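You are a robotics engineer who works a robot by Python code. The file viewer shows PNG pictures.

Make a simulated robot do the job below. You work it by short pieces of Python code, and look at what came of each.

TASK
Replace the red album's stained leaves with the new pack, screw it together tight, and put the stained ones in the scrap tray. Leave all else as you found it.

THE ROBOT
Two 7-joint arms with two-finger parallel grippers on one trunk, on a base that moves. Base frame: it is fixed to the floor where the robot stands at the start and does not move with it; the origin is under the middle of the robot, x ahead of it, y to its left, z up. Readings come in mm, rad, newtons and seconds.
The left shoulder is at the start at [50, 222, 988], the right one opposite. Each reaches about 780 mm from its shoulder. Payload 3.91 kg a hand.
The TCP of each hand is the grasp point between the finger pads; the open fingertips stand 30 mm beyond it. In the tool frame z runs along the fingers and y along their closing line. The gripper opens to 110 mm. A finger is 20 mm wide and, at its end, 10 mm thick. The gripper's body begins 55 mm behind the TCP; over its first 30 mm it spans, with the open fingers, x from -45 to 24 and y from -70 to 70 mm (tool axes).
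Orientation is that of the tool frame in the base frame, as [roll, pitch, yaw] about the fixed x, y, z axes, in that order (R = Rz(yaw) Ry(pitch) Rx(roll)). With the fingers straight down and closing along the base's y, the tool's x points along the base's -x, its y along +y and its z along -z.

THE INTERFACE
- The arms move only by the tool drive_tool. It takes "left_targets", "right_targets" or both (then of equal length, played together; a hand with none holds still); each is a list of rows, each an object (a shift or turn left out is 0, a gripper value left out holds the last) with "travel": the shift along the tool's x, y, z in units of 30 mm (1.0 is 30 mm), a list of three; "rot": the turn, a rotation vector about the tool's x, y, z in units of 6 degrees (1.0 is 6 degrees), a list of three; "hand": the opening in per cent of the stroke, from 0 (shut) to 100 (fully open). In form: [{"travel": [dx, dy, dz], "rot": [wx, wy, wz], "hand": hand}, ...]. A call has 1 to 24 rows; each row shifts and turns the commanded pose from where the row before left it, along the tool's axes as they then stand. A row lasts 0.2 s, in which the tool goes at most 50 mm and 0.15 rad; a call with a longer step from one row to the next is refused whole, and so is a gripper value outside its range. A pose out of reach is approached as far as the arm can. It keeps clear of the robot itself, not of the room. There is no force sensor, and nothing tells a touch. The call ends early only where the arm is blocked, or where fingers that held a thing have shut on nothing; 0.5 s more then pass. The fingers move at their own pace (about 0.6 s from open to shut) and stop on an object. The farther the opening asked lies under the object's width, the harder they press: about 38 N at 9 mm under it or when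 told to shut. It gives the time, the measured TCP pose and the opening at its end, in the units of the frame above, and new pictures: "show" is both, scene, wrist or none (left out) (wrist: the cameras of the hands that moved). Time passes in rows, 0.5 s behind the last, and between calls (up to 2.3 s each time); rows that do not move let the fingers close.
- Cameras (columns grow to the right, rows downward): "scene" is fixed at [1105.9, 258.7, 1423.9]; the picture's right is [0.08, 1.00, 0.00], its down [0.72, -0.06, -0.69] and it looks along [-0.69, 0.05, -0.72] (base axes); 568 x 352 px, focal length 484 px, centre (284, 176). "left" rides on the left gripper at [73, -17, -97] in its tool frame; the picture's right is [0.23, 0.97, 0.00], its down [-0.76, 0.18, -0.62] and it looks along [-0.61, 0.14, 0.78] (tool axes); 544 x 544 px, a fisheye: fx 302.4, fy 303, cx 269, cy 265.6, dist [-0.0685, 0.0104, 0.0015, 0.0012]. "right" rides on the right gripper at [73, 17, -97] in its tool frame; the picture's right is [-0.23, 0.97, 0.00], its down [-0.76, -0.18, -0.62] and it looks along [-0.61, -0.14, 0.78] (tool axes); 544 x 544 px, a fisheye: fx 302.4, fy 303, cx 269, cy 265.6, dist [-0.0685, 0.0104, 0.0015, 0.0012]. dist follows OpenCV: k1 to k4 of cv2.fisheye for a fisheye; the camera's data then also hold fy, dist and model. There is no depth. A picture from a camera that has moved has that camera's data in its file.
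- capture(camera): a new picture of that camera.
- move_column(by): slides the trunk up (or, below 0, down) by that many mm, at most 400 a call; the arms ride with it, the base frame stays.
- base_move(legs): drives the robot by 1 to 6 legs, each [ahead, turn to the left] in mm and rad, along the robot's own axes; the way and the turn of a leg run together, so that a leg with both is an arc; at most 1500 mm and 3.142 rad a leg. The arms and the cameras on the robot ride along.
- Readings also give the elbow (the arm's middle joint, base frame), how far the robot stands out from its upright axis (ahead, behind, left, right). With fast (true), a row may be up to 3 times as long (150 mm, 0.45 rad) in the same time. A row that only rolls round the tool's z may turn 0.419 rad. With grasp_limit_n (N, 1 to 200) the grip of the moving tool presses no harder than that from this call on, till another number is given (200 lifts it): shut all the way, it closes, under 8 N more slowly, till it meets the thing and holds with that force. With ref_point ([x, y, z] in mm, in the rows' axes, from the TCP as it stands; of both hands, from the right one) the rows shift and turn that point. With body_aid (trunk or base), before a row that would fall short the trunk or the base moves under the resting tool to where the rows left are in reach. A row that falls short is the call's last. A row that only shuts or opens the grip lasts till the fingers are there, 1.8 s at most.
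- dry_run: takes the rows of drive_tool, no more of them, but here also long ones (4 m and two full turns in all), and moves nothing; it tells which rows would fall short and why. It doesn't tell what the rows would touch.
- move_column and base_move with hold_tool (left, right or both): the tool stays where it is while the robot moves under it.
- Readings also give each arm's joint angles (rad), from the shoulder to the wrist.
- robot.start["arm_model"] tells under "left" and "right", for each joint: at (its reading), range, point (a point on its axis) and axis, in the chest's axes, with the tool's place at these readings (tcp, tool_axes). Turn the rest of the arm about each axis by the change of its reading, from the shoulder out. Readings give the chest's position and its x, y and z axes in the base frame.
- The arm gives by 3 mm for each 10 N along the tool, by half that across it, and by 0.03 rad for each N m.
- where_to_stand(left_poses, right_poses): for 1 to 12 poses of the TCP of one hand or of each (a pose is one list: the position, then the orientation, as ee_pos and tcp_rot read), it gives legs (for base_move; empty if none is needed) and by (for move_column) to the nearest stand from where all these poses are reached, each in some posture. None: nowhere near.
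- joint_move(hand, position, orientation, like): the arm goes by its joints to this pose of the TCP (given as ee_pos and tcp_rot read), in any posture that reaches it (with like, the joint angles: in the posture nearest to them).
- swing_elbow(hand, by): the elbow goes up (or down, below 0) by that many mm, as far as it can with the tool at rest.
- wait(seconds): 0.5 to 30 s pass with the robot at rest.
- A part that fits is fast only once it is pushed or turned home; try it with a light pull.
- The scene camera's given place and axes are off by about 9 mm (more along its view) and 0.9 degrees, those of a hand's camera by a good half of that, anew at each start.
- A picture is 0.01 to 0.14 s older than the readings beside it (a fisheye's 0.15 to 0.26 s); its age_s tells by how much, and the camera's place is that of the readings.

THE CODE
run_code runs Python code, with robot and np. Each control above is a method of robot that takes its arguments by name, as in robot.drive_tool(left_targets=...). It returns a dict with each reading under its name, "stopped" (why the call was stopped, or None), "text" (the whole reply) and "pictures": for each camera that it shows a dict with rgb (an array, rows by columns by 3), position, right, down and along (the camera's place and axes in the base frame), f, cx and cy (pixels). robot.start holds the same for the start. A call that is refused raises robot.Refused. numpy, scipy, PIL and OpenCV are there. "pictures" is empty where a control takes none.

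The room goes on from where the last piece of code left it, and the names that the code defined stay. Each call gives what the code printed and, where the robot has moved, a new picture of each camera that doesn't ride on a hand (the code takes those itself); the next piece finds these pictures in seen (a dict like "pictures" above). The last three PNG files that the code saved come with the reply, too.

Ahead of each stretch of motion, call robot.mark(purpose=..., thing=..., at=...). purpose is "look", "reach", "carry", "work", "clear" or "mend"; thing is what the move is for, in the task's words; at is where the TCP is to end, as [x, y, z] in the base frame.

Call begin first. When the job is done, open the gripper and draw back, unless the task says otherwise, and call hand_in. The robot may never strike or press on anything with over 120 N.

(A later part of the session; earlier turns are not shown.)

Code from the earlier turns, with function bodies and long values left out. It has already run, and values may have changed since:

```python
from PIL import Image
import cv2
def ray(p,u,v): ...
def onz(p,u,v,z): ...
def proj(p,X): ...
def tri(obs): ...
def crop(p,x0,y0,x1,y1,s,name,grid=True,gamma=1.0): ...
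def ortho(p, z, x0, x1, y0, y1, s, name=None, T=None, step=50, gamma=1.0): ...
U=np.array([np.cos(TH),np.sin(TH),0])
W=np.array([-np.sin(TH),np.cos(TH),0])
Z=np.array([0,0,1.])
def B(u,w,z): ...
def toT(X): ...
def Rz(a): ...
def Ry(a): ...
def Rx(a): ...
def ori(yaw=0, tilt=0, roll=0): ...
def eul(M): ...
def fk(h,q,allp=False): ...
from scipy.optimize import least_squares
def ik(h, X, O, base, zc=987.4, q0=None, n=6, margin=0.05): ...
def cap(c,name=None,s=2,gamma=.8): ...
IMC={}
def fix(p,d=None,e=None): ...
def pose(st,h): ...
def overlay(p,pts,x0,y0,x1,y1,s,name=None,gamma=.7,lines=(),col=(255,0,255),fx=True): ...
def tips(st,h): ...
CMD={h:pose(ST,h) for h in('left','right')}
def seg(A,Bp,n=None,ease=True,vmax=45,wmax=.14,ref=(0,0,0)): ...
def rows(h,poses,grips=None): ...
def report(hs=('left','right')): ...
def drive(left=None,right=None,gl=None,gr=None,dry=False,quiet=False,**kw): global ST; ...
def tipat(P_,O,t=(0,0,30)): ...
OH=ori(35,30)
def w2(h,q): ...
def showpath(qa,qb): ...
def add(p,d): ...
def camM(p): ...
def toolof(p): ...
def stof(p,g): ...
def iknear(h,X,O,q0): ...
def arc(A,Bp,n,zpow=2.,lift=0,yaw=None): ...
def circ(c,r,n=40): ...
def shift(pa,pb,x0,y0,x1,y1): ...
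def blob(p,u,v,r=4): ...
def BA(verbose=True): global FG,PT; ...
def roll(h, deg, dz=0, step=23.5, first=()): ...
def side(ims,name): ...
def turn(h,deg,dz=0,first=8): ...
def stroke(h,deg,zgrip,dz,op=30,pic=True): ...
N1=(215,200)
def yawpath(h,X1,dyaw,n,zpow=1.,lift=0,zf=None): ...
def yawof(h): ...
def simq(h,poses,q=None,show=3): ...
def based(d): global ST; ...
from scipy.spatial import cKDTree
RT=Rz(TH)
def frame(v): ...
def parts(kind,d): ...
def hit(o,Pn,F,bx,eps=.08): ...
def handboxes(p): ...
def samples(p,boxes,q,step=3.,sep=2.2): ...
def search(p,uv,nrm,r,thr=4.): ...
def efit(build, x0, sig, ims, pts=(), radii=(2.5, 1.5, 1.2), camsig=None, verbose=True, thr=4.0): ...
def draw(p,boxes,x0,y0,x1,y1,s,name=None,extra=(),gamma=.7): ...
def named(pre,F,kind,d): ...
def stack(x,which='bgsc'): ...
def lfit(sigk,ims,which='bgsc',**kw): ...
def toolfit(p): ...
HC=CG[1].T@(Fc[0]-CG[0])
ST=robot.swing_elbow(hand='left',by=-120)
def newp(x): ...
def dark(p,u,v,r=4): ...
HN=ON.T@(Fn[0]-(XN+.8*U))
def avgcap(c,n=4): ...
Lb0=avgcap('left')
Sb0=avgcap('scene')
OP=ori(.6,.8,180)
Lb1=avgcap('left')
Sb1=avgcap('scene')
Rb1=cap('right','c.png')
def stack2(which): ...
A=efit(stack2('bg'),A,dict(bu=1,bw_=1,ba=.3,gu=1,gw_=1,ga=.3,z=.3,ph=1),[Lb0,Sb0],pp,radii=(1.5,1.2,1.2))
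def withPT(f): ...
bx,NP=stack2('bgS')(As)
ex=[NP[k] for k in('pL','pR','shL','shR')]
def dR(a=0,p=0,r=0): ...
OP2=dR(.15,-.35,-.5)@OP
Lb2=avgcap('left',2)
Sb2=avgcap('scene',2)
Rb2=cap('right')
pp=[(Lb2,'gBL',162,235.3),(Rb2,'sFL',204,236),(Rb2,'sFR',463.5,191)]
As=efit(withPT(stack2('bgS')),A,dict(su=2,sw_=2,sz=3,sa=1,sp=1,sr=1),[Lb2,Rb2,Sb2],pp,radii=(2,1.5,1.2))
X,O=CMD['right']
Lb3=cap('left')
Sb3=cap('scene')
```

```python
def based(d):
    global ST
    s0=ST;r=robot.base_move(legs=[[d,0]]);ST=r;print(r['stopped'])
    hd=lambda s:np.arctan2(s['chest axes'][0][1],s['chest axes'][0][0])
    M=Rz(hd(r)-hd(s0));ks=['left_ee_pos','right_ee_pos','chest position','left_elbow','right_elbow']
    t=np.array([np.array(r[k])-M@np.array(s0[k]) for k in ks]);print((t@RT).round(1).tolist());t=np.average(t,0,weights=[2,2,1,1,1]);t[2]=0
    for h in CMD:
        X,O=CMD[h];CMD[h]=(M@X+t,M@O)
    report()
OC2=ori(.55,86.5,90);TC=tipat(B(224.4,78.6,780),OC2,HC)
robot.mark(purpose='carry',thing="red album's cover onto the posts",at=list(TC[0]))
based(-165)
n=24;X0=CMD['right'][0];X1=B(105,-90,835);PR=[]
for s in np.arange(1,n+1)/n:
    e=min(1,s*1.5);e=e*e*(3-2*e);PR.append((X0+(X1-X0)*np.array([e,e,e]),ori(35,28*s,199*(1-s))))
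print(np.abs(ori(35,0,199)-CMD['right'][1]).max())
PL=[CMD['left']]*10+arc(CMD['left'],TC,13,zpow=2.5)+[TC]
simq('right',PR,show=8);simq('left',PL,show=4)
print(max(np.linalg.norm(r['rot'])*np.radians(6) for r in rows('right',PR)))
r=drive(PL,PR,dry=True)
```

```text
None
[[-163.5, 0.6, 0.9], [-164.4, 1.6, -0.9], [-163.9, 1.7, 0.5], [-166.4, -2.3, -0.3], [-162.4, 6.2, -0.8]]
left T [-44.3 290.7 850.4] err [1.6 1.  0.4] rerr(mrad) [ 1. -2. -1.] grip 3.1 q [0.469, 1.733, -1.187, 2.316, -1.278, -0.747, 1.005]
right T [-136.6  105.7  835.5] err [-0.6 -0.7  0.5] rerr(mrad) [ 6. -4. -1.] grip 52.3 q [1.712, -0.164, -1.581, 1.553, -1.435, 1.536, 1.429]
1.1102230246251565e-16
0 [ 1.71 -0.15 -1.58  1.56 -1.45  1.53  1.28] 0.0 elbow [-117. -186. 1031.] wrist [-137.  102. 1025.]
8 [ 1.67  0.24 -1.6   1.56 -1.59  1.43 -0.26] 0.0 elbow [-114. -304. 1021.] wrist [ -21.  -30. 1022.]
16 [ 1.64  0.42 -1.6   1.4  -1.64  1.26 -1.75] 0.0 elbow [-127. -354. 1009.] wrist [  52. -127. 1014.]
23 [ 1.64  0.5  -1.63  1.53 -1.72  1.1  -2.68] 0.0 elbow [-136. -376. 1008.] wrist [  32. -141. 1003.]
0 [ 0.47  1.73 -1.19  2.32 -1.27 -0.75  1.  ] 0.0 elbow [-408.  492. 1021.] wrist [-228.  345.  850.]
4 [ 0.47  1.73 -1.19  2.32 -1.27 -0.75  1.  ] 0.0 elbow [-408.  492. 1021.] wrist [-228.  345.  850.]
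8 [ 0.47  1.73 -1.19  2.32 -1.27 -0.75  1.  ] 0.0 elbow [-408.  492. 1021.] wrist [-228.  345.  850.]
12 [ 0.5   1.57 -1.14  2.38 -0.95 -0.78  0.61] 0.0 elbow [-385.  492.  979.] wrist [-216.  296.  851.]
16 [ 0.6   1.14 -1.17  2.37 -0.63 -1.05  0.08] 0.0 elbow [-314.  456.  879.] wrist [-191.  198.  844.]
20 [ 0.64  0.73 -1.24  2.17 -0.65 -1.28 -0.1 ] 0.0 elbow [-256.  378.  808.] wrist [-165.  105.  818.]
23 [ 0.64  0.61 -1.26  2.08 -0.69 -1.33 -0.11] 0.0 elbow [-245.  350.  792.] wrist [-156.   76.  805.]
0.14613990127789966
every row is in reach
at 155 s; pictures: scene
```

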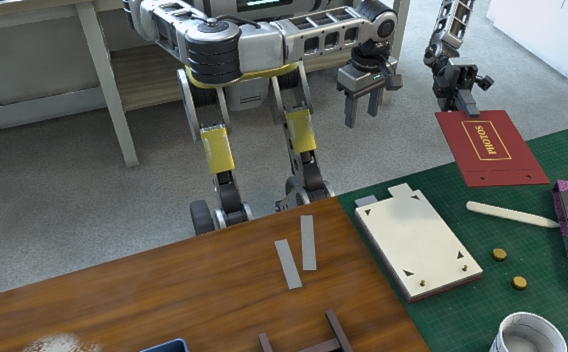

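```python
TC=tipat(B(224.4,78.6,781.5),OC2,HC)
PL=[CMD['left']]*10+arc(CMD['left'],TC,13,zpow=2.5)+[TC]
drive(PL,PR,gr=60)
Lc1=avgcap('left',2);Sc1=avgcap('scene',3);Rc1=avgcap('right',2)
Image.fromarray(cv2.resize(Rc1['rgb'],None,fx=2,fy=2,interpolation=cv2.INTER_CUBIC)).save('a.png')
A.update(su=224.9,sw_=78.8,sa=.42,cu=224.6,cw_=78.6,cz=779.,ca=.55,cp=-4.,cr=0.)
bx,NP=stack(A,'bgsC');ex=[NP[k] for k in('pL','pR','chL','chR')]
draw(Lc1,bx,150,30,400,320,4,'b.png',ex);draw(Sc1,bx,340,170,495,310,7,'c.png',ex);
```

```text
left T [ 32.6  77.6 795.3] err [-0.7  0.3  0.1] rerr(mrad) [ 3.  1. -3.] grip 3.1 q [0.614, 0.611, -1.223, 2.082, -0.689, -1.306, -0.14]
right T [104.  -90.8 835. ] err [-1.  -0.8  0. ] rerr(mrad) [ 5. -6. -2.] grip 60.3 q [1.618, 0.506, -1.602, 1.534, -1.744, 1.112, -2.679]
at 161 s; pictures: scene, a.png, b.png, c.png
```

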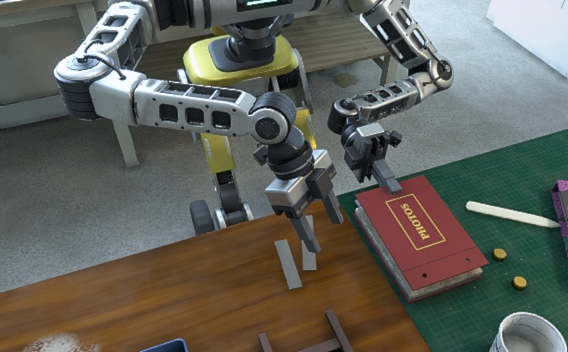

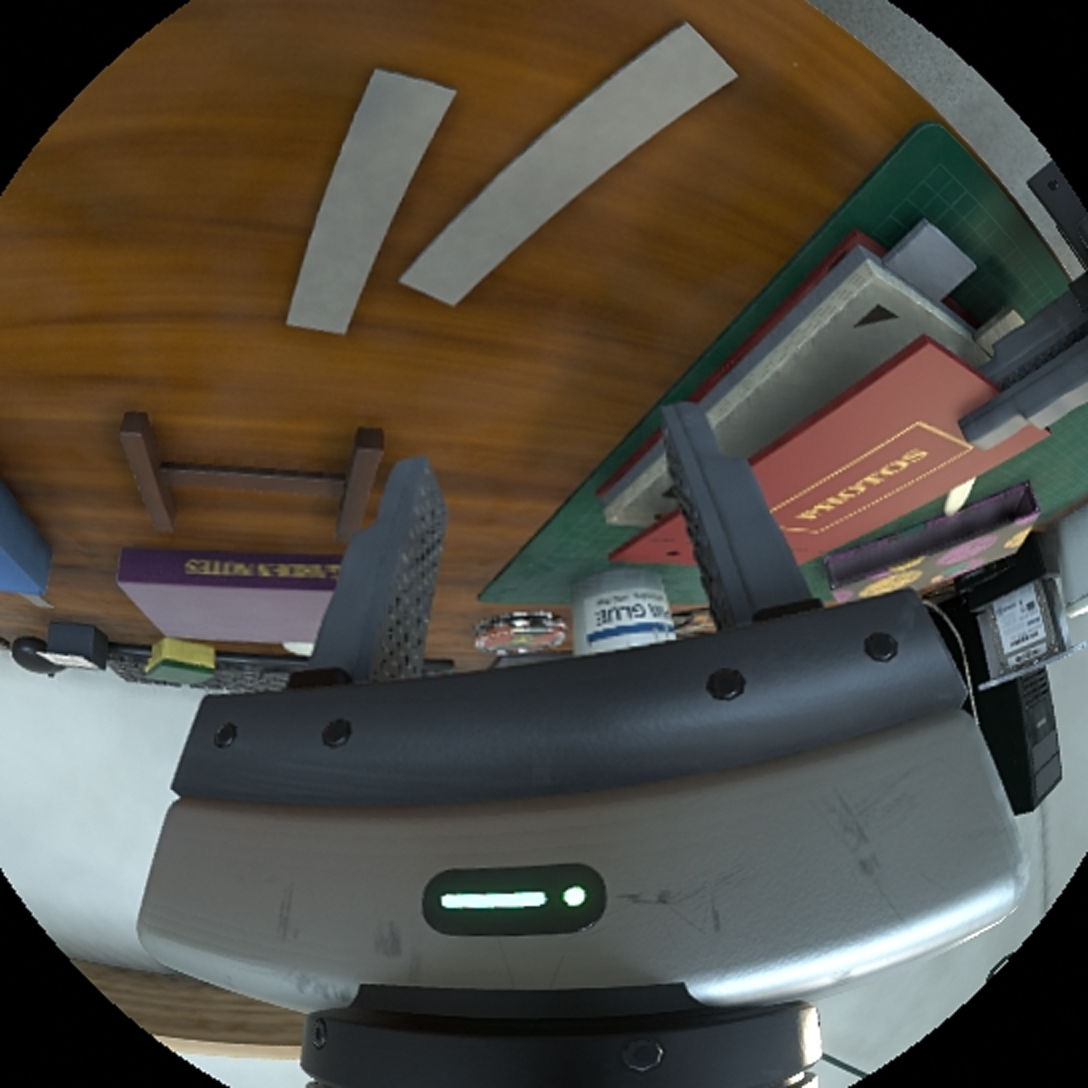

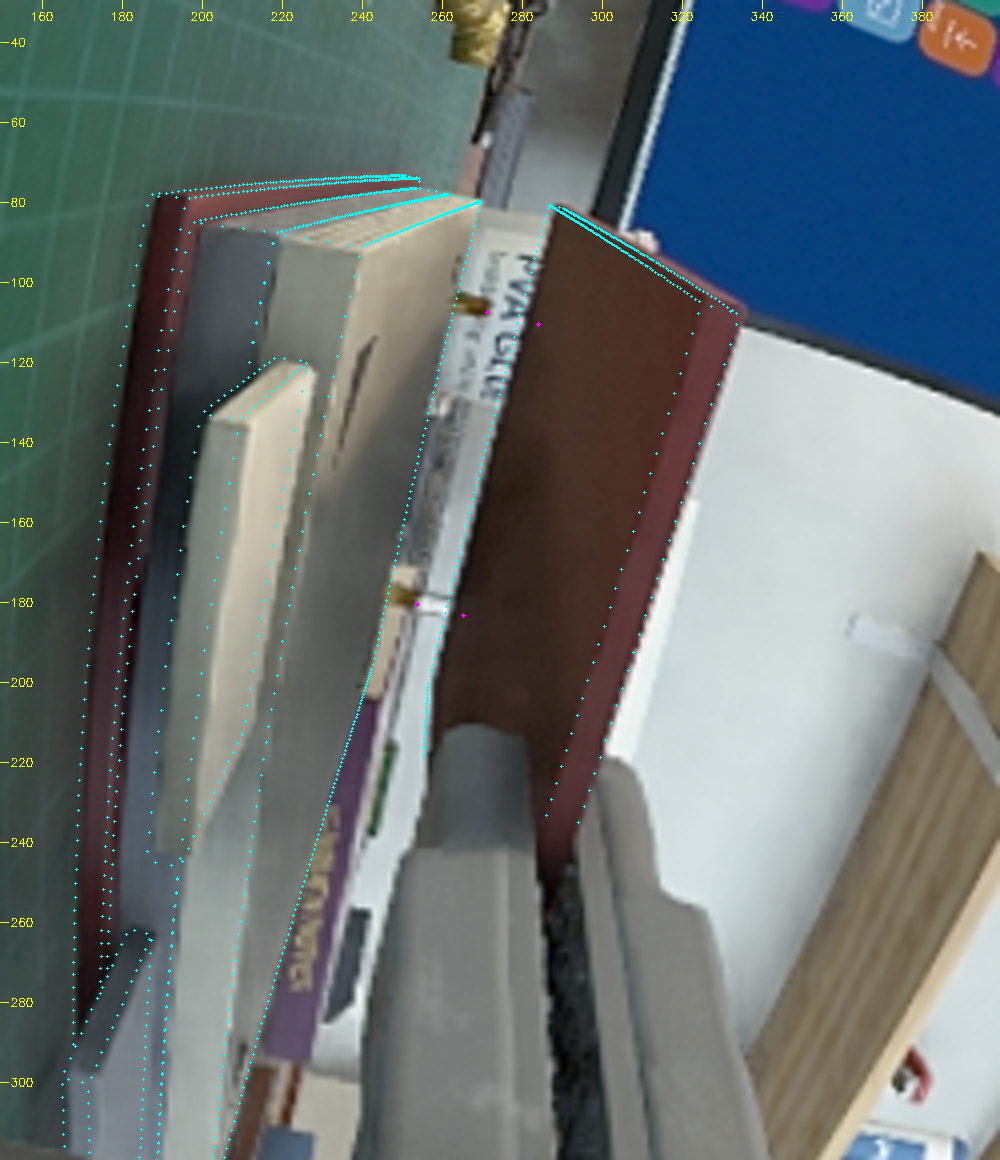

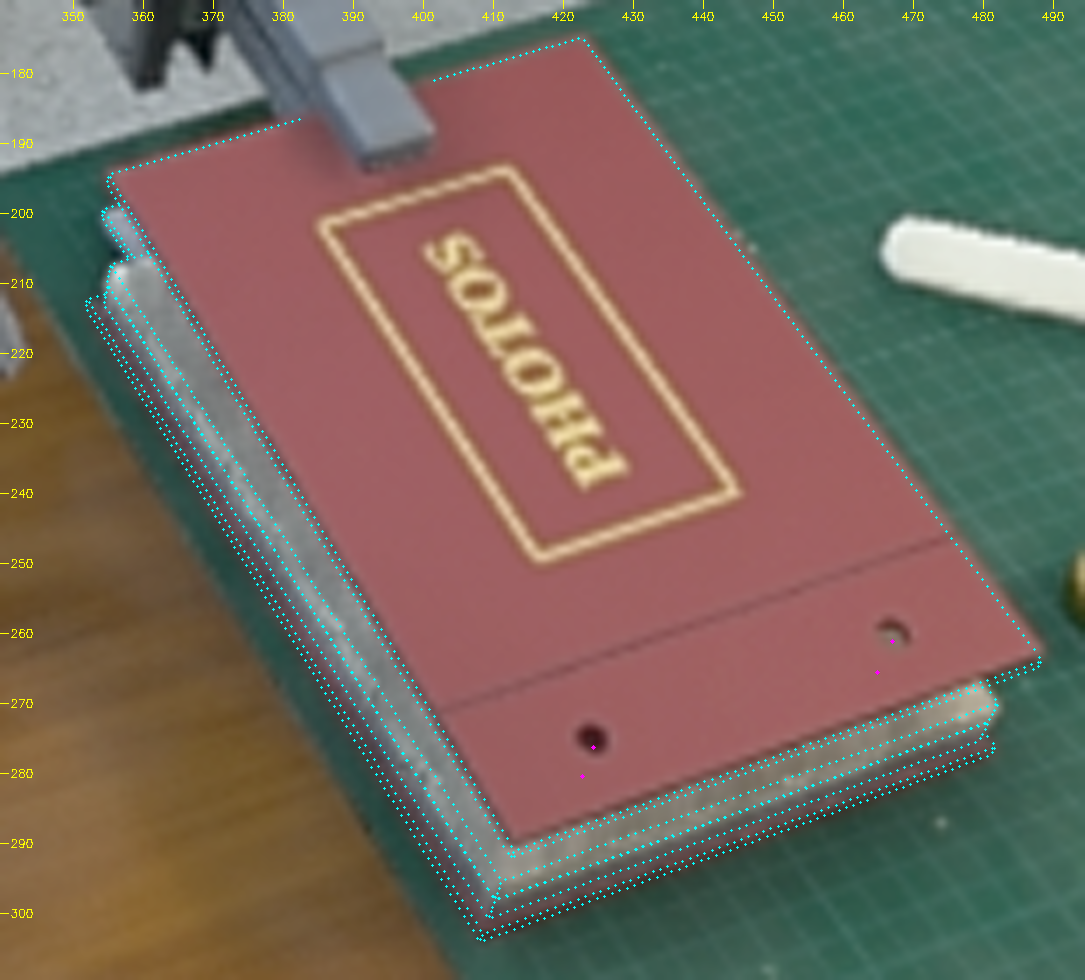

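```python
pp=[(Sc1,'chR')+dark(Sc1,424.2,275),(Sc1,'chL',467.2,260.2),(Lc1,'cFL',336,106.7),(Lc1,'cBL0',288.7,80.7),(Lc1,'pL',271.7,106.3),(Lc1,'pR',253.8,179.2),(Lc1,'sFL',240,91.8),(Lc1,'st2',211.2,135.5),(Lc1,'st1',197,242.5),(Rc1,'cFR',463.3,171.3),(Rc1,'cBR',304.5,280.3),(Rc1,'sBR',303,261),(Rc1,'gt2',488,133.5),(Rc1,'chR')+dark(Rc1,336,276.3)]
As=efit(stack2('bgsC'),A,dict(cu=3,cw_=3,cz=3,ca=1,cp=1,cr=1,su=.3,sw_=.3,sa=.2),[Lc1,Rc1,Sc1],pp,radii=(1.5,1.2,1.2))
bx,NP=stack2('bgsC')(As);print('hole-post',toT(NP['chL0'])-toT(NP['pL']),toT(NP['chR0'])-toT(NP['pR']))
ex=[NP[k] for k in('pL','pR','chL','chR')]
draw(Rc1,bx,290,100,530,290,5,'a.png',ex);draw(Lc1,bx,150,60,350,300,4,'b.png',ex);
```

```text
95 left 472 med 0.28; 97 right 456 med 0.18; 96 scene 90 med 0.07; chR [0.2 0. ] chL [-0.  -0.3] cFL [ 0. -0.] cBL0 [-0.1 -0.4] pL [-0.3  0.8] pR [0.2 0.3] sFL [0.7 1. ] st2 [ 0.7 -0.2] st1 [-0.1  0.9] cFR [ 0.5 -0.3] cBR [-0.7 -0.3] sBR [-0.2  0.4] gt2 [ 0.  -0.2] chR [-0.  0.] 
{'cu': (223.34, 0.19), 'cw_': (79.4, 0.23), 'cz': (780.33, 0.15), 'ca': (0.47, 0.09), 'cp': (-3.65, 0.05), 'cr': (0.35, 0.08), 'su': (225.49, 0.17), 'sw_': (78.4, 0.18), 'sa': (0.44, 0.07)}
95 left [-2.6  0.7 -0.2] [ 1.  -1.6 -2.6]
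97 right [-2.3 -1.8  0.4] [ 1.2 -2.1  1.3]
96 scene [-0. -0.  0.] [-0.  0.  0.]
hole-post [-1.5  0.7 10.3] [-1.5  0.7  9.8]
at 161 s; pictures: a.png, b.png
```

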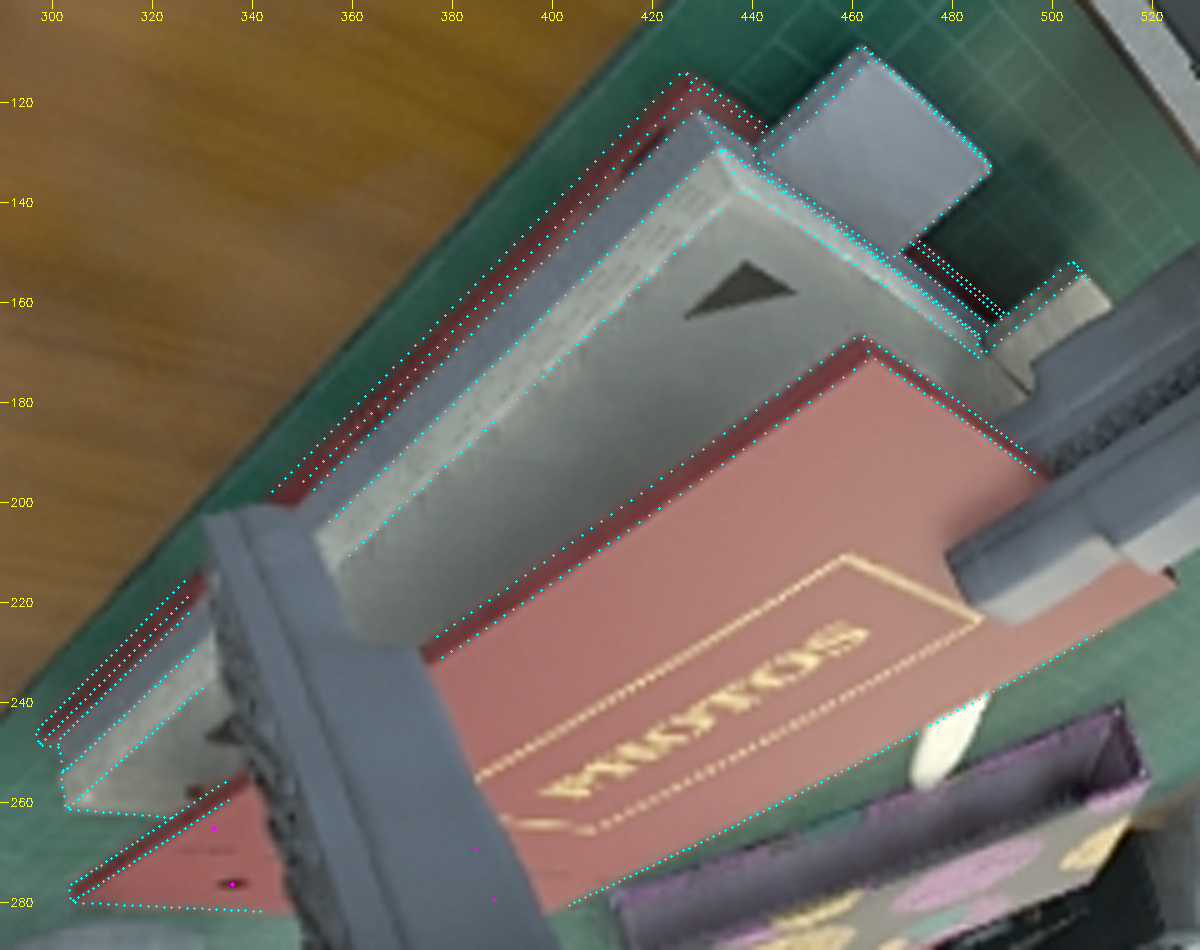

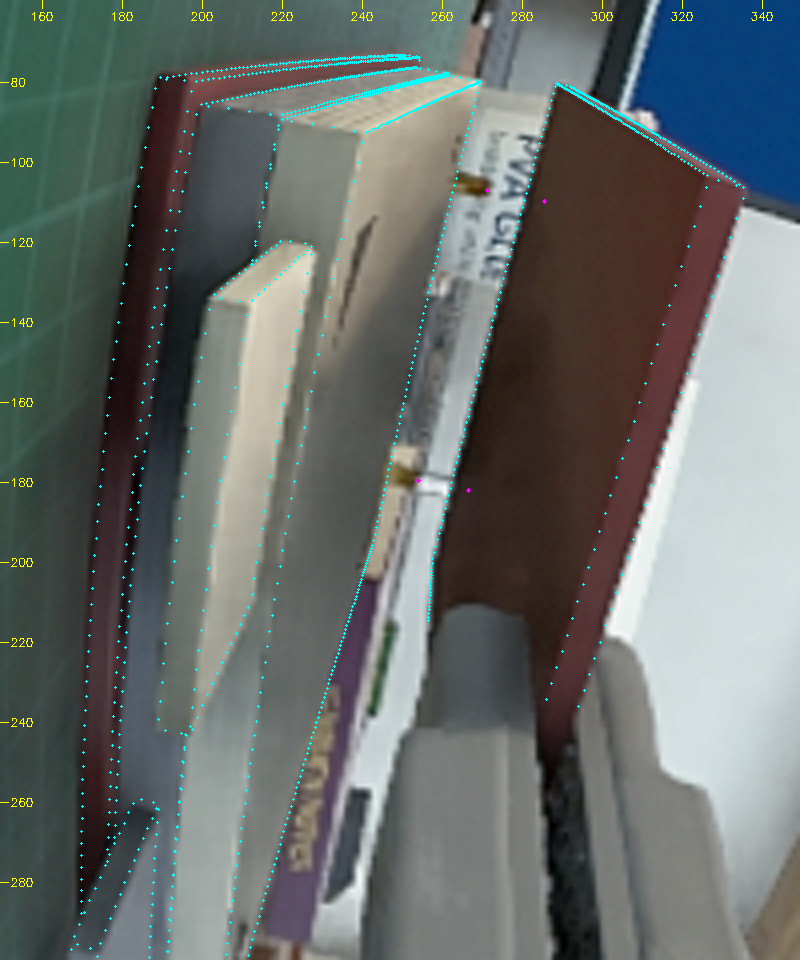

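```python
OC3=dR(0,0,-.3)@ori(.58,84.7,90)
drive([tipat(B(225.2,78.2,778),dR(0,0,-.15)@ori(.56,85.5,90),HC),tipat(B(225.8,77.9,775),OC3,HC),tipat(B(225.8,77.9,773.7),OC3,HC)])
def coverfit(z,p_=-5.5):
    Lc=avgcap('left',2);Sc=avgcap('scene',3);Rc=avgcap('right',2);IMC[Rc['id']]=IMC[Rc1['id']].copy();IMC[Lc['id']]=IMC[Lc1['id']].copy()
    x=dict(As,cu=224.8,cw_=78.7,cz=z,ca=.5,cp=p_,cr=0.)
    uv=proj(fix(Sc),stack(x,'bgsC')[1]['chR'])[0]
    pp=[(Lc,'cFL',336,106.7),(Lc,'cBL0',288.7,80.7),(Rc,'sBR',303,261),(Rc,'gt2',488,133.5)]+([(Sc,'chR')+dark(Sc,*uv)] if z>770 else [])
    x=efit(stack2('bgsC'),x,dict(cu=2,cw_=2,cz=2,ca=1,cp=1,cr=1),[Lc,Rc,Sc],pp,radii=(2,1.5,1.2,1.2))
    bx,NP=stack2('bgsC')(x);d=[toT(NP['ch%s0'%k])-toT(NP['p'+k]) for k in'LR'];print('hole-post',d)
    ex=[NP[k] for k in('pL','pR','chL','chR')]
    draw(Rc,bx,290,100,530,290,5,'a.png',ex);draw(Lc,bx,150,60,350,300,4,'b.png',ex);overlay(Sc,[],400,240,495,310,8,'c.png');return x,np.array(d)
Ac,d=coverfit(772.5)
if np.abs(d[:,:2]).max()<1.0:
    c=np.array([225.8,77.9])-d[:,:2].mean(0)
    drive([tipat(B(*c,z),OC3,HC) for z in(772,770,768,766,764.6)])
    Ac,d=coverfit(763.4)
```

```text
left T [ 34.8  77.2 792.7] err [-0.4  0.5 -0.7] rerr(mrad) [-1.  1. -3.] grip 3.1 q [0.618, 0.607, -1.213, 2.086, -0.648, -1.307, -0.15]
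98 left 457 med 0.2; 100 right 459 med 0.17; 99 scene 89 med 0.3; cFL [-0.1  0.2] cBL0 [-0.4  0.6] sBR [-0.2  0.2] gt2 [ 0.9 -1.3] chR [-0.  -0.3] 
{'cu': (224.46, 0.19), 'cw_': (78.2, 0.26), 'cz': (774.33, 0.16), 'ca': (0.21, 0.1), 'cp': (-5.02, 0.05), 'cr': (-0.12, 0.08)}
98 left [-1.7  1.2  0.4] [ 3.3 -7.5 -1.2]
100 right [-1.  -0.1  0.6] [-2.4 -1.5  0.3]
99 scene [-0.  0.  0.] [ 0.  0. -0.]
hole-post [array([-0.2, -0.5,  3.9]), array([-0.6, -0.5,  4.1])]
left T [ 35.9  77.2 784.9] err [0.3 0.  0.6] rerr(mrad) [ 1. -2. -4.] grip 3.1 q [0.606, 0.606, -1.218, 2.061, -0.67, -1.292, -0.129]
101 left 361 med 0.29; 103 right 418 med 0.08; 102 scene 81 med 0.08; cFL [ 0.  -0.4] cBL0 [-0.3 -0.1] sBR [-0.2 -0.1] gt2 [ 0.8 -1.4] 
{'cu': (224.95, 0.21), 'cw_': (78.76, 0.31), 'cz': (764.23, 0.25), 'ca': (0.37, 0.11), 'cp': (-5.27, 0.08), 'cr': (-0.28, 0.08)}
101 left [-0.9  1.  -0.1] [ 2.  -1.2 -1. ]
103 right [-1.1 -0.9  0.3] [ 0.7 -2.2  1.1]
102 scene [-0. -0.  0.] [-0.  0.  0.]
hole-post [array([ 0.2,  0.1, -6.3]), array([ 0. ,  0.1, -5.9])]
at 163 s; pictures: scene, a.png, b.png, c.png
```

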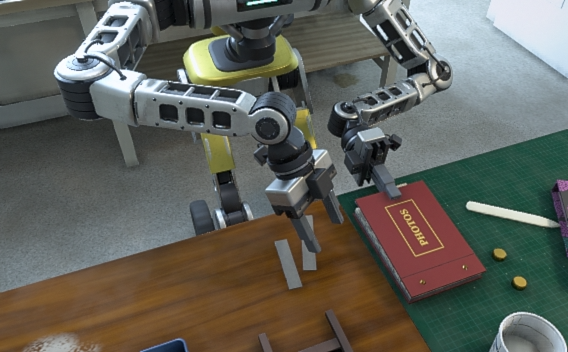

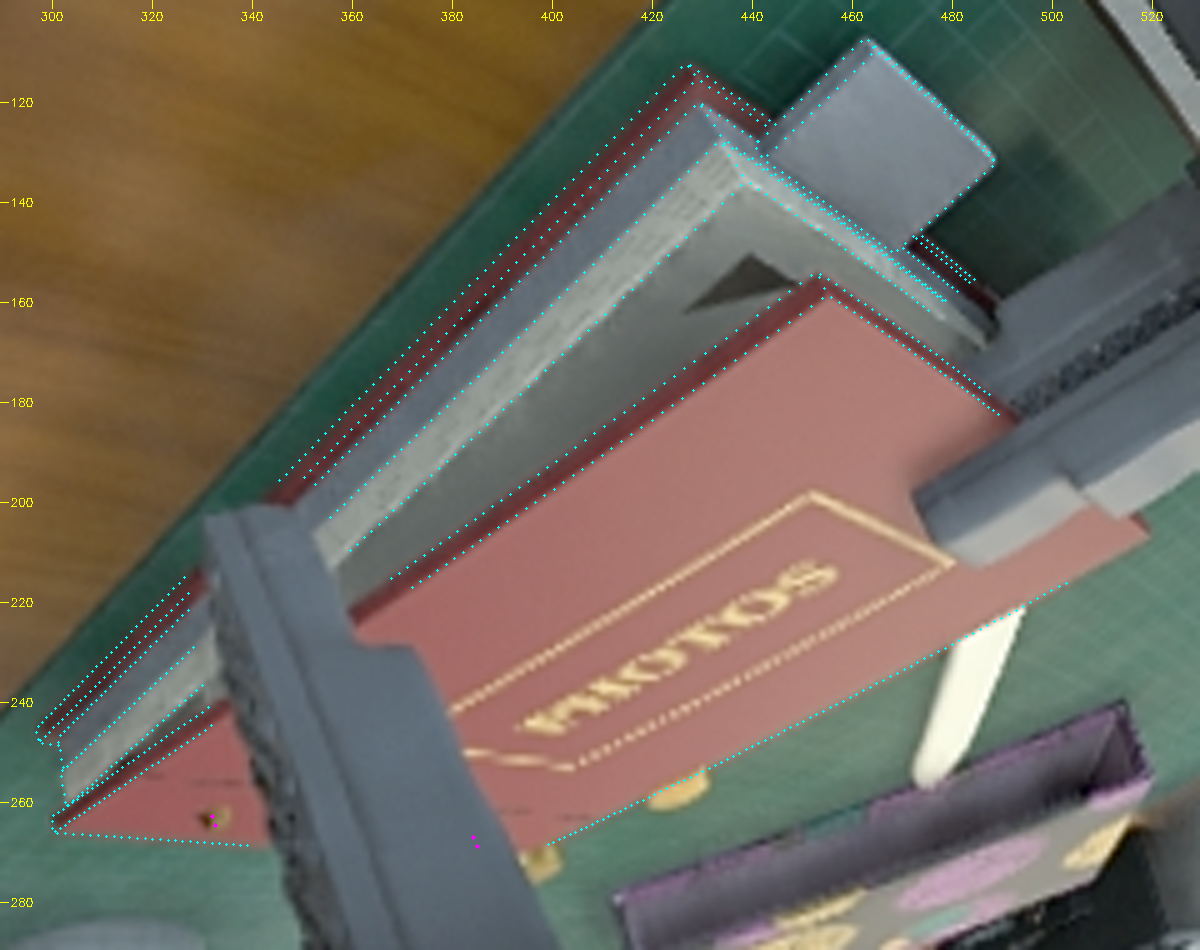

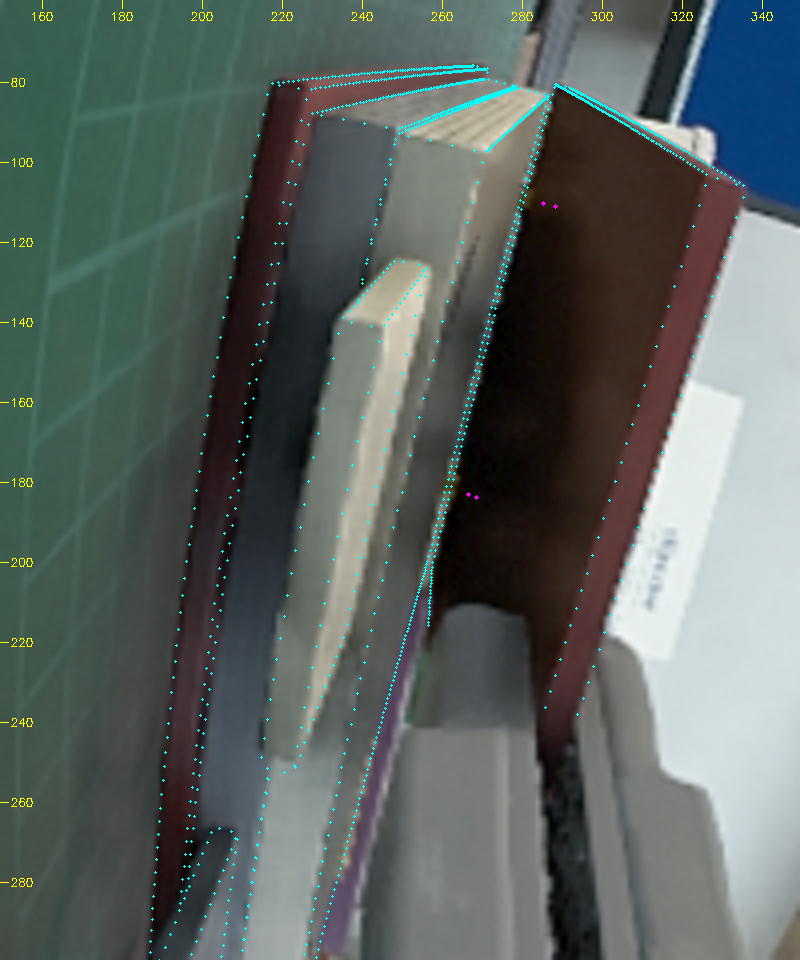

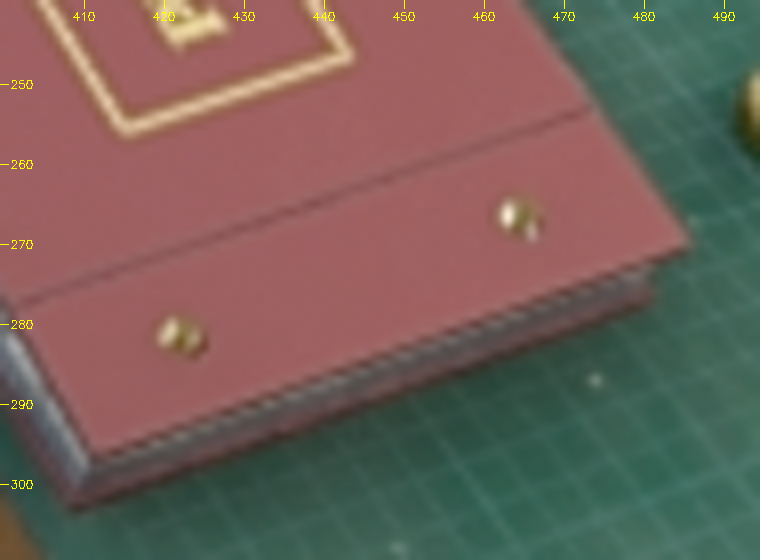

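```python
LT2=np.array([0,-7.,30]);X,O=CMD['left'];t0=toT(X+O@LT2);print(t0)
robot.mark(purpose='clear',thing="red album's cover",at=list(tipat(B(28,77,759),O,LT2)[0]))
p=[tipat(B(u,t0[1],z),O,LT2) for u,z in((t0[0],t0[2]+.8),(t0[0],t0[2]+1.6),(t0[0]-1,t0[2]+2),(56,775.5),(48,775.3),(44.5,774.5),(43.8,772),(43.7,768),(43.6,764),(43.5,760.5),(42.5,758.7),(36,758.7),(28,760))]
drive(p,gl=14)
Ld1=cap('left');Sd1=avgcap('scene',2);Rd1=cap('right');IMC[Rd1['id']]=IMC[Rc1['id']].copy()
A.update(su=225.3,sw_=78.5,sa=.44,cu=224.5,cw_=78.7,ca=.4)
Ad=efit(stack2('bgsc'),A,dict(cu=2,cw_=2,ca=1,bu=.5,bw_=.5,su=.5,sw_=.5),[Rd1,Sd1],[(Rd1,'gt2',488.8,132.1)],radii=(2,1.5,1.2))
bx,NP=stack2('bgsc')(Ad);ex=[NP[k] for k in('pL','pR')]
draw(Rd1,bx,290,100,530,290,5,'a.png',ex);draw(Sd1,bx,340,170,495,310,7,'c.png',ex);
```

```text
[ 64.8  77.4 774.5]
left T [ -2.8  78.2 769.9] err [-1.6  1.1  0.2] rerr(mrad) [ 1. -0. -4.] grip 14.1 q [0.536, 0.632, -1.278, 2.135, -0.766, -1.354, -0.101]
106 right 352 med 0.08; 105 scene 94 med 0.07; gt2 [ 0.2 -0.2] 
{'cu': (225.43, 0.42), 'cw_': (79.08, 0.27), 'ca': (0.43, 0.12), 'bu': (224.85, 0.5), 'bw_': (78.96, 0.18), 'su': (225.44, 0.44), 'sw_': (78.41, 0.19)}
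106 right [-0.8 -0.4  0.5] [-1.1 -2.3  0.9]
105 scene [-0. -0. -0.] [-0.  0.  0.]
at 166 s; pictures: scene, a.png, c.png
```

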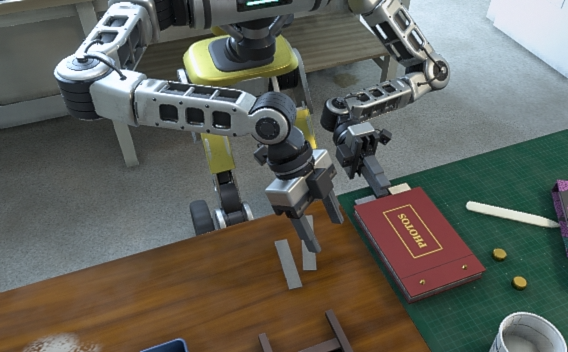

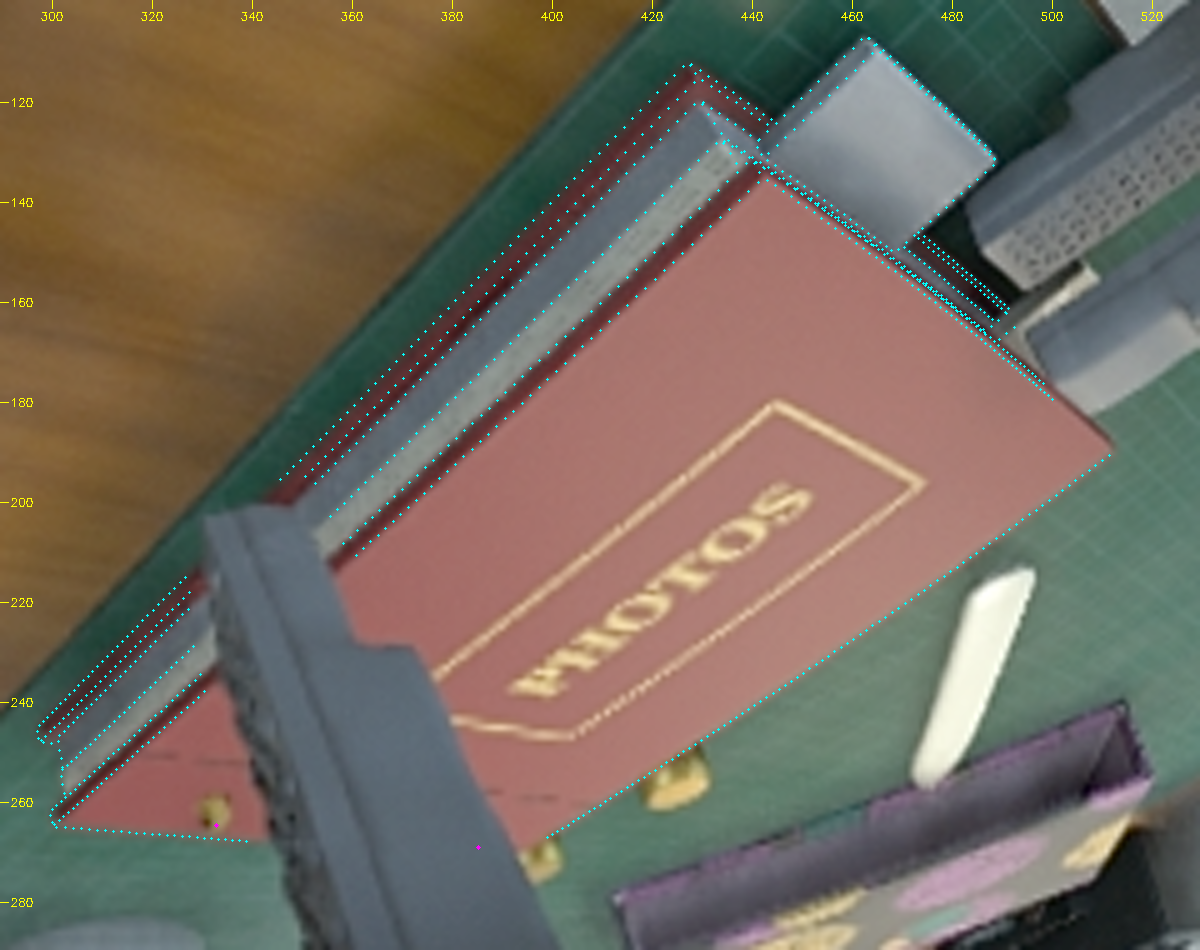

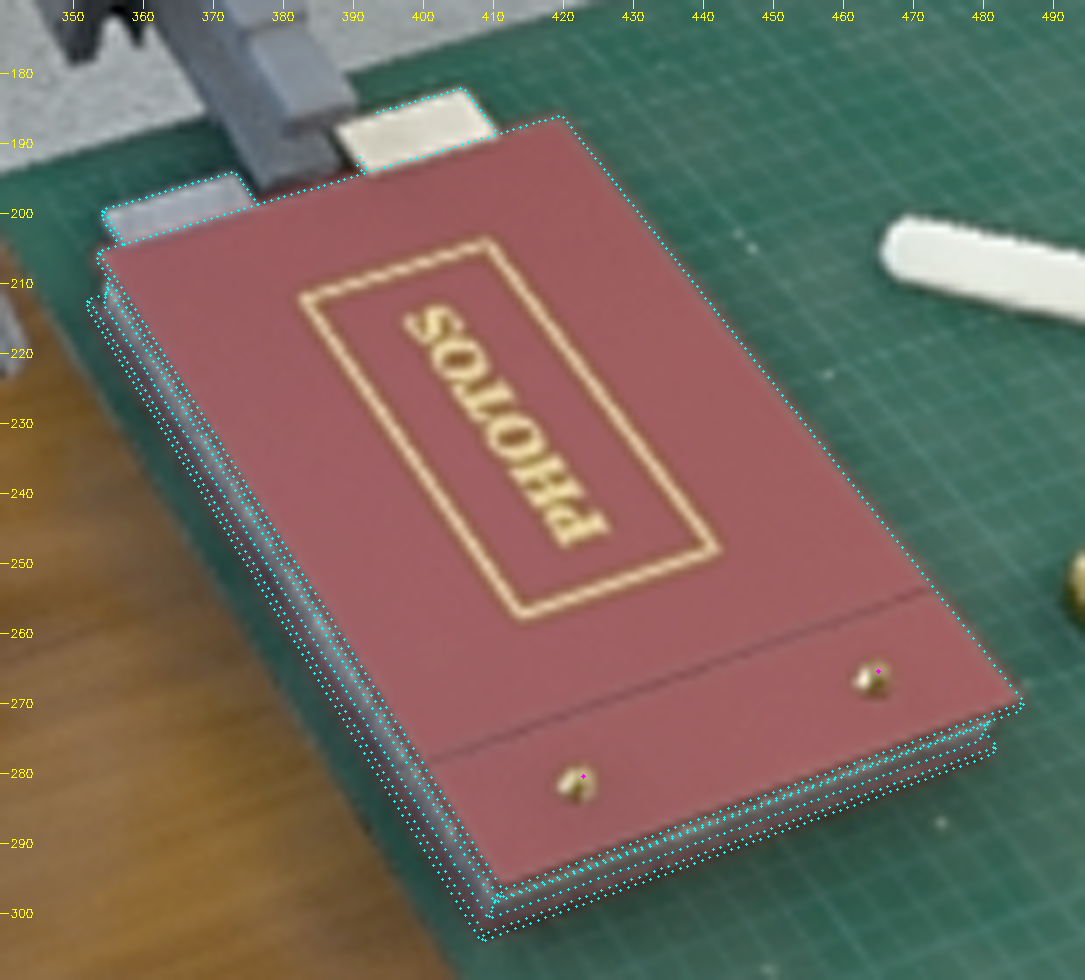

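```python
A=Ad
X0,O0=CMD['left'];X1=B(215-160,200,815)
n=24;ss=np.arange(1,n+1)/n;PL=[]
for s in ss:
    e=np.clip((s-.1)/.9,0,1);e=e*e*(3-2*e);X=X0+(X1-X0)*np.array([e,e,min(1,s*4)]);X[2]+=12*np.sin(np.pi*s)
    PL.append((X,ori(0,84.7*(1-s),90-183*s)))
XR0,OR0=CMD['right'];PR=[CMD['right']]*10+arc(CMD['right'],(B(74-160,0,825),OH),14,zpow=1)
print(max(np.linalg.norm(r['rot'])*np.radians(6) for r in rows('left',PL)))
def cloud(F,h):
    s=-1 if h=='left' else 1;out=[]
    for lo,hi in(((-10,-35,-55),(10,35,30)),((-45,-70,-125),(30,70,-55)),((-45,-45,-240),(45,45,-125)),((30,s*17-22,-140),(101,s*17+22,-75))):
        out.append(np.stack(np.meshgrid(*[np.linspace(a,b_,7) for a,b_ in zip(lo,hi)]),-1).reshape(-1,3))
    return np.vstack(out)@F[1].T+F[0]
print([round(cKDTree(cloud(a,'left')).query(cloud(b_,'right'))[0].min()) for a,b_ in zip(PL,PR)])
print([round((lambda c:c[c[:,0]>-20,2].min() if (c[:,0]>-20).any() else 999)(toT(cloud(a,'left')[343:]))) for a in PL])
simq('left',PL);r=drive(PL,PR,dry=True)
```

```text
0.14662558057197633
[124, 127, 128, 125, 118, 108, 100, 96, 96, 97, 91, 85, 85, 85, 77, 76, 63, 50, 63, 75, 96, 119, 141, 146]
[999, 999, 999, 999, 912, 905, 893, 889, 877, 871, 867, 863, 861, 859, 858, 859, 858, 858, 859, 861, 863, 864, 867, 870]
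0 [ 0.54  0.63 -1.22  2.18 -0.66 -1.37 -0.06] 0.0 elbow [-268.  353.  778.] wrist [-189.   77.  808.]
3 [ 0.52  0.56 -1.01  2.28 -0.35 -1.48  0.07] 0.0 elbow [-263.  337.  770.] wrist [-180.   79.  869.]
6 [ 0.51  0.45 -0.77  2.3  -0.08 -1.63  0.22] 0.0 elbow [-256.  312.  760.] wrist [-159.   92.  920.]
9 [ 0.5   0.33 -0.54  2.25  0.08 -1.77  0.4 ] 0.0 elbow [-251.  281.  750.] wrist [-130.  112.  950.]
12 [ 0.54  0.21 -0.34  2.14  0.15 -1.94  0.58] 0.0 elbow [-236.  248.  750.] wrist [-93. 137. 975.]
15 [ 0.72  0.41 -0.42  1.99  0.51 -1.99  1.15] 0.0 elbow [-207.  305.  796.] wrist [-52. 162. 993.]
18 [ 0.88  0.53 -0.54  1.81  0.78 -1.99  1.61] 0.0 elbow [-191.  336.  837.] wrist [ -10.  183. 1003.]
21 [ 1.03  0.59 -0.7   1.61  1.   -1.99  2.02] 0.0 elbow [-177.  348.  874.] wrist [  30.  197. 1007.]
23 [ 1.14  0.6  -0.83  1.48  1.14 -1.99  2.28] 0.0 elbow [-167.  349.  896.] wrist [  55.  200. 1005.]
every row is in reach
at 166 s; pictures: scene
```

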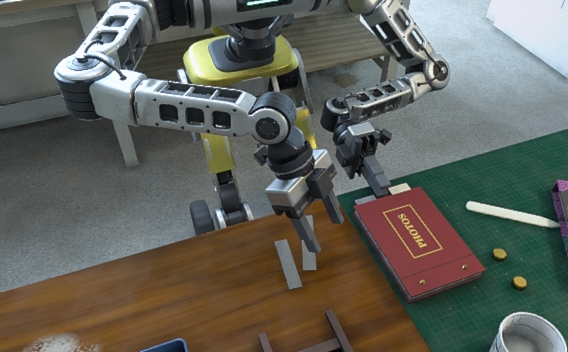

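```python
robot.mark(purpose='reach',thing="red album's left screw",at=list(B(*N1,775)))
drive(PL[:2],gl=[20,30],quiet=True)
ST=robot.swing_elbow(hand='left',by=140);print(toT(ST['left_elbow']))
simq('left',PL[2:],show=5)
drive(PL[2:],PR[2:],gl=34,gr=40)
based(160)
Le1=cap('left','a.png');Se1=cap('scene')
```

```text
[-159.5  348.6  918.8]
0 [ 1.31  0.64 -1.89  2.26 -0.17 -1.64  0.65] 0.0 elbow [-163.  356.  921.] wrist [-184.   77.  849.]
5 [ 1.27  0.76 -1.5   2.29  0.33 -1.55  1.01] 0.0 elbow [-184.  384.  924.] wrist [-150.   98.  930.]
10 [ 1.21  0.83 -1.22  2.14  0.77 -1.53  1.36] 0.0 elbow [-199.  400.  922.] wrist [-93. 137. 975.]
15 [ 1.19  0.8  -1.05  1.87  1.08 -1.65  1.74] 0.0 elbow [-195.  395.  919.] wrist [ -24.  177. 1001.]
20 [ 1.21  0.69 -0.99  1.55  1.23 -1.86  2.21] 0.0 elbow [-173.  369.  918.] wrist [  43.  199. 1006.]
21 [ 1.22  0.66 -0.98  1.48  1.25 -1.9   2.32] 0.0 elbow [-168.  362.  918.] wrist [  55.  200. 1005.]
left T [ 54.5 200.6 815. ] err [-0.5  0.6  0. ] rerr(mrad) [ 4. -5. -1.] grip 33.9 q [1.292, 0.689, -1.096, 1.489, 1.318, -1.84, 2.34]
right T [-86.5  -2.4 826.4] err [-0.5 -2.4  1.4] rerr(mrad) [ 6. -2. -4.] grip 40.4 q [1.669, 0.372, -1.662, 2.166, -2.03, 1.288, -1.868]
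None
[[160.8, -0.4, 0.8], [160.5, -0.7, -0.7], [160.9, -0.7, -2.1], [157.6, -2.5, 0.2], [161.3, -1.0, -2.5]]
left T [215.2 200.2 815.8] err [-0.1  1.1  0.8] rerr(mrad) [ 1. -5.  1.] grip 33.9 q [1.292, 0.689, -1.094, 1.487, 1.319, -1.84, 2.34]
right T [ 74.   -3.2 825.7] err [-0.3 -2.2  0.7] rerr(mrad) [ 6. -2. -4.] grip 40.4 q [1.669, 0.372, -1.662, 2.166, -2.03, 1.286, -1.868]
at 175 s; pictures: scene, a.png
```

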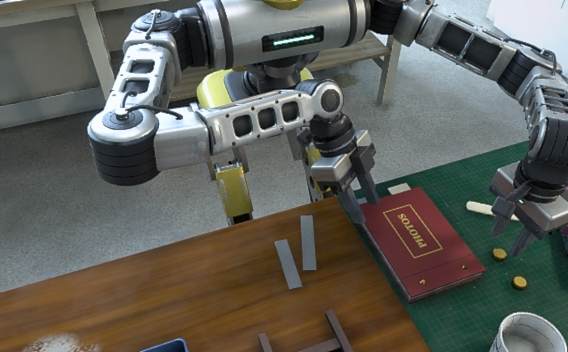

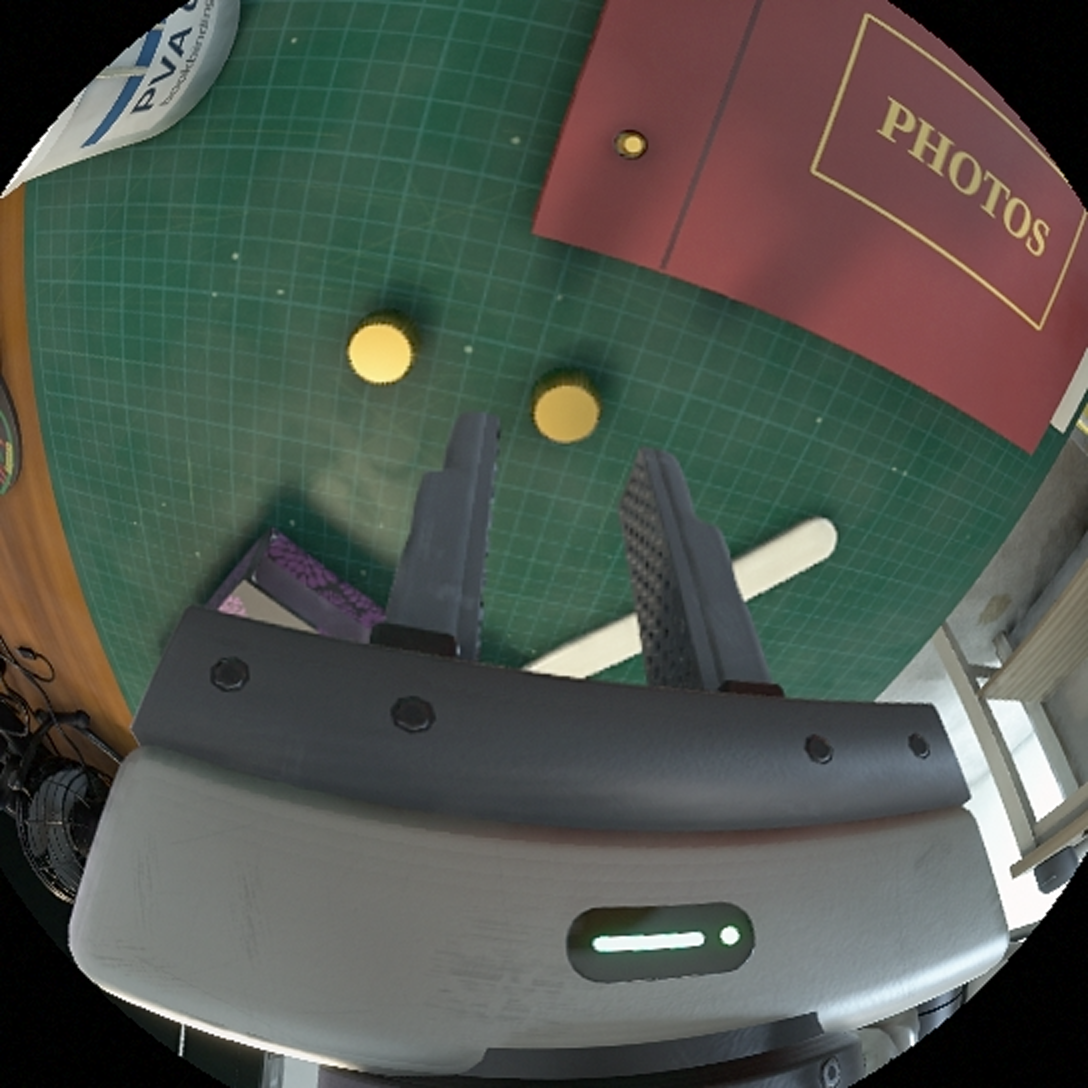

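```python
def topcenter(p,u,v,z,r=24,show=None):
    a=p['rgb'][int(v)-r:int(v)+r,int(u)-r:int(u)+r].astype(float);s=4
    a=cv2.resize(a,None,fx=s,fy=s,interpolation=cv2.INTER_CUBIC);g=a[...,0]+a[...,1];c=g[r*s,r*s]
    m=(g>c*.78).astype(np.uint8);m=cv2.morphologyEx(m,cv2.MORPH_OPEN,cv2.getStructuringElement(cv2.MORPH_ELLIPSE,(r+1,r+1)))
    n,lab=cv2.connectedComponents(m);m=(lab==lab[r*s,r*s]).astype(np.uint8);ct=max(cv2.findContours(m,cv2.RETR_EXTERNAL,cv2.CHAIN_APPROX_NONE)[0],key=len)[:,0]
    uv=(ct+.5)/s-.5+[int(u)-r,int(v)-r];q=fix(p);Pw=np.array([onz(q,*k,z) for k in uv[::3]])
    s_=least_squares(lambda x:np.hypot(Pw[:,0]-x[0],Pw[:,1]-x[1])-x[2],[*Pw[:,:2].mean(0),9],loss='soft_l1',f_scale=.2).x
    return np.array([s_[0],s_[1],z]),round(s_[2],2)
pp=[(Le1,'cBL',266,116.3),(Le1,'cFL',515.5,227.3),(Le1,'pL',316.3,72.3)]
for n,u,v in(('m5',257.5,70),('m7',234,174.5),('m3',409.5,210),('m9',147,20),('m11',117.5,128)): pp.append((Le1,n)+blob(Le1,u,v,3))
def withPT(f): return lambda x:(lambda r:(r[0],{**{k:v+x.get('mu',0)*U+x.get('mw',0)*W+(x['z']-741.05)*Z for k,v in PT.items() if k[0] in'mk'},**r[1]}))(f(x))
A.update(mu=0.,mw=0.)
A=efit(withPT(stack2('bgsc')),A,dict(mu=1,mw=1,cu=.3,cw_=.3,bu=.3,bw_=.3),[Le1],pp,radii=(1.5,1.2))
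X,O=toolfit(Le1);print('tool vis',toT(X),'cmd',toT(CMD['left'][0]),'tip',toT(X+O@[0,0,62]))
for u,v in((283,206),(190,176)): c,r_=topcenter(Le1,u,v,752.8);print(toT(c),r_)
NP=stack(A)[1];print(toT(NP['pL']),toT(NP['pR']))
overlay(Le1,[NP['pL'],X+O@[0,0,X[2]-752.8]],160,50,340,240,5,'a.png');
```

```text
107 left 79 med 0.07; cBL [-0.3  0.2] cFL [-0.2 -0.2] pL [ 0.3 -0.1] m5 [-0.2  0. ] m7 [-0.   0.2] m3 [0.4 0.3] m9 [-0.  -0.3] m11 [-0.1 -0.1] 
{'mu': (0.54, 0.3), 'mw': (-0.24, 0.29), 'cu': (225.06, 0.23), 'cw_': (79.0, 0.23), 'bu': (225.07, 0.24), 'bw_': (79.08, 0.24)}
107 left [ 0.4 -0.6  1.1] [ 0.2 -2.4 -0.6]
tool vis [217.6 199.4 815.5] cmd [215.3 199.1 815. ] tip [218.  199.5 753.5]
[215.3 201.5 752.8] 9.24
[273.7 196.5 752.8] 9.18
[224.7 119.1 770.3] [225.4  39.1 770.3]
at 175 s; pictures: a.png
```

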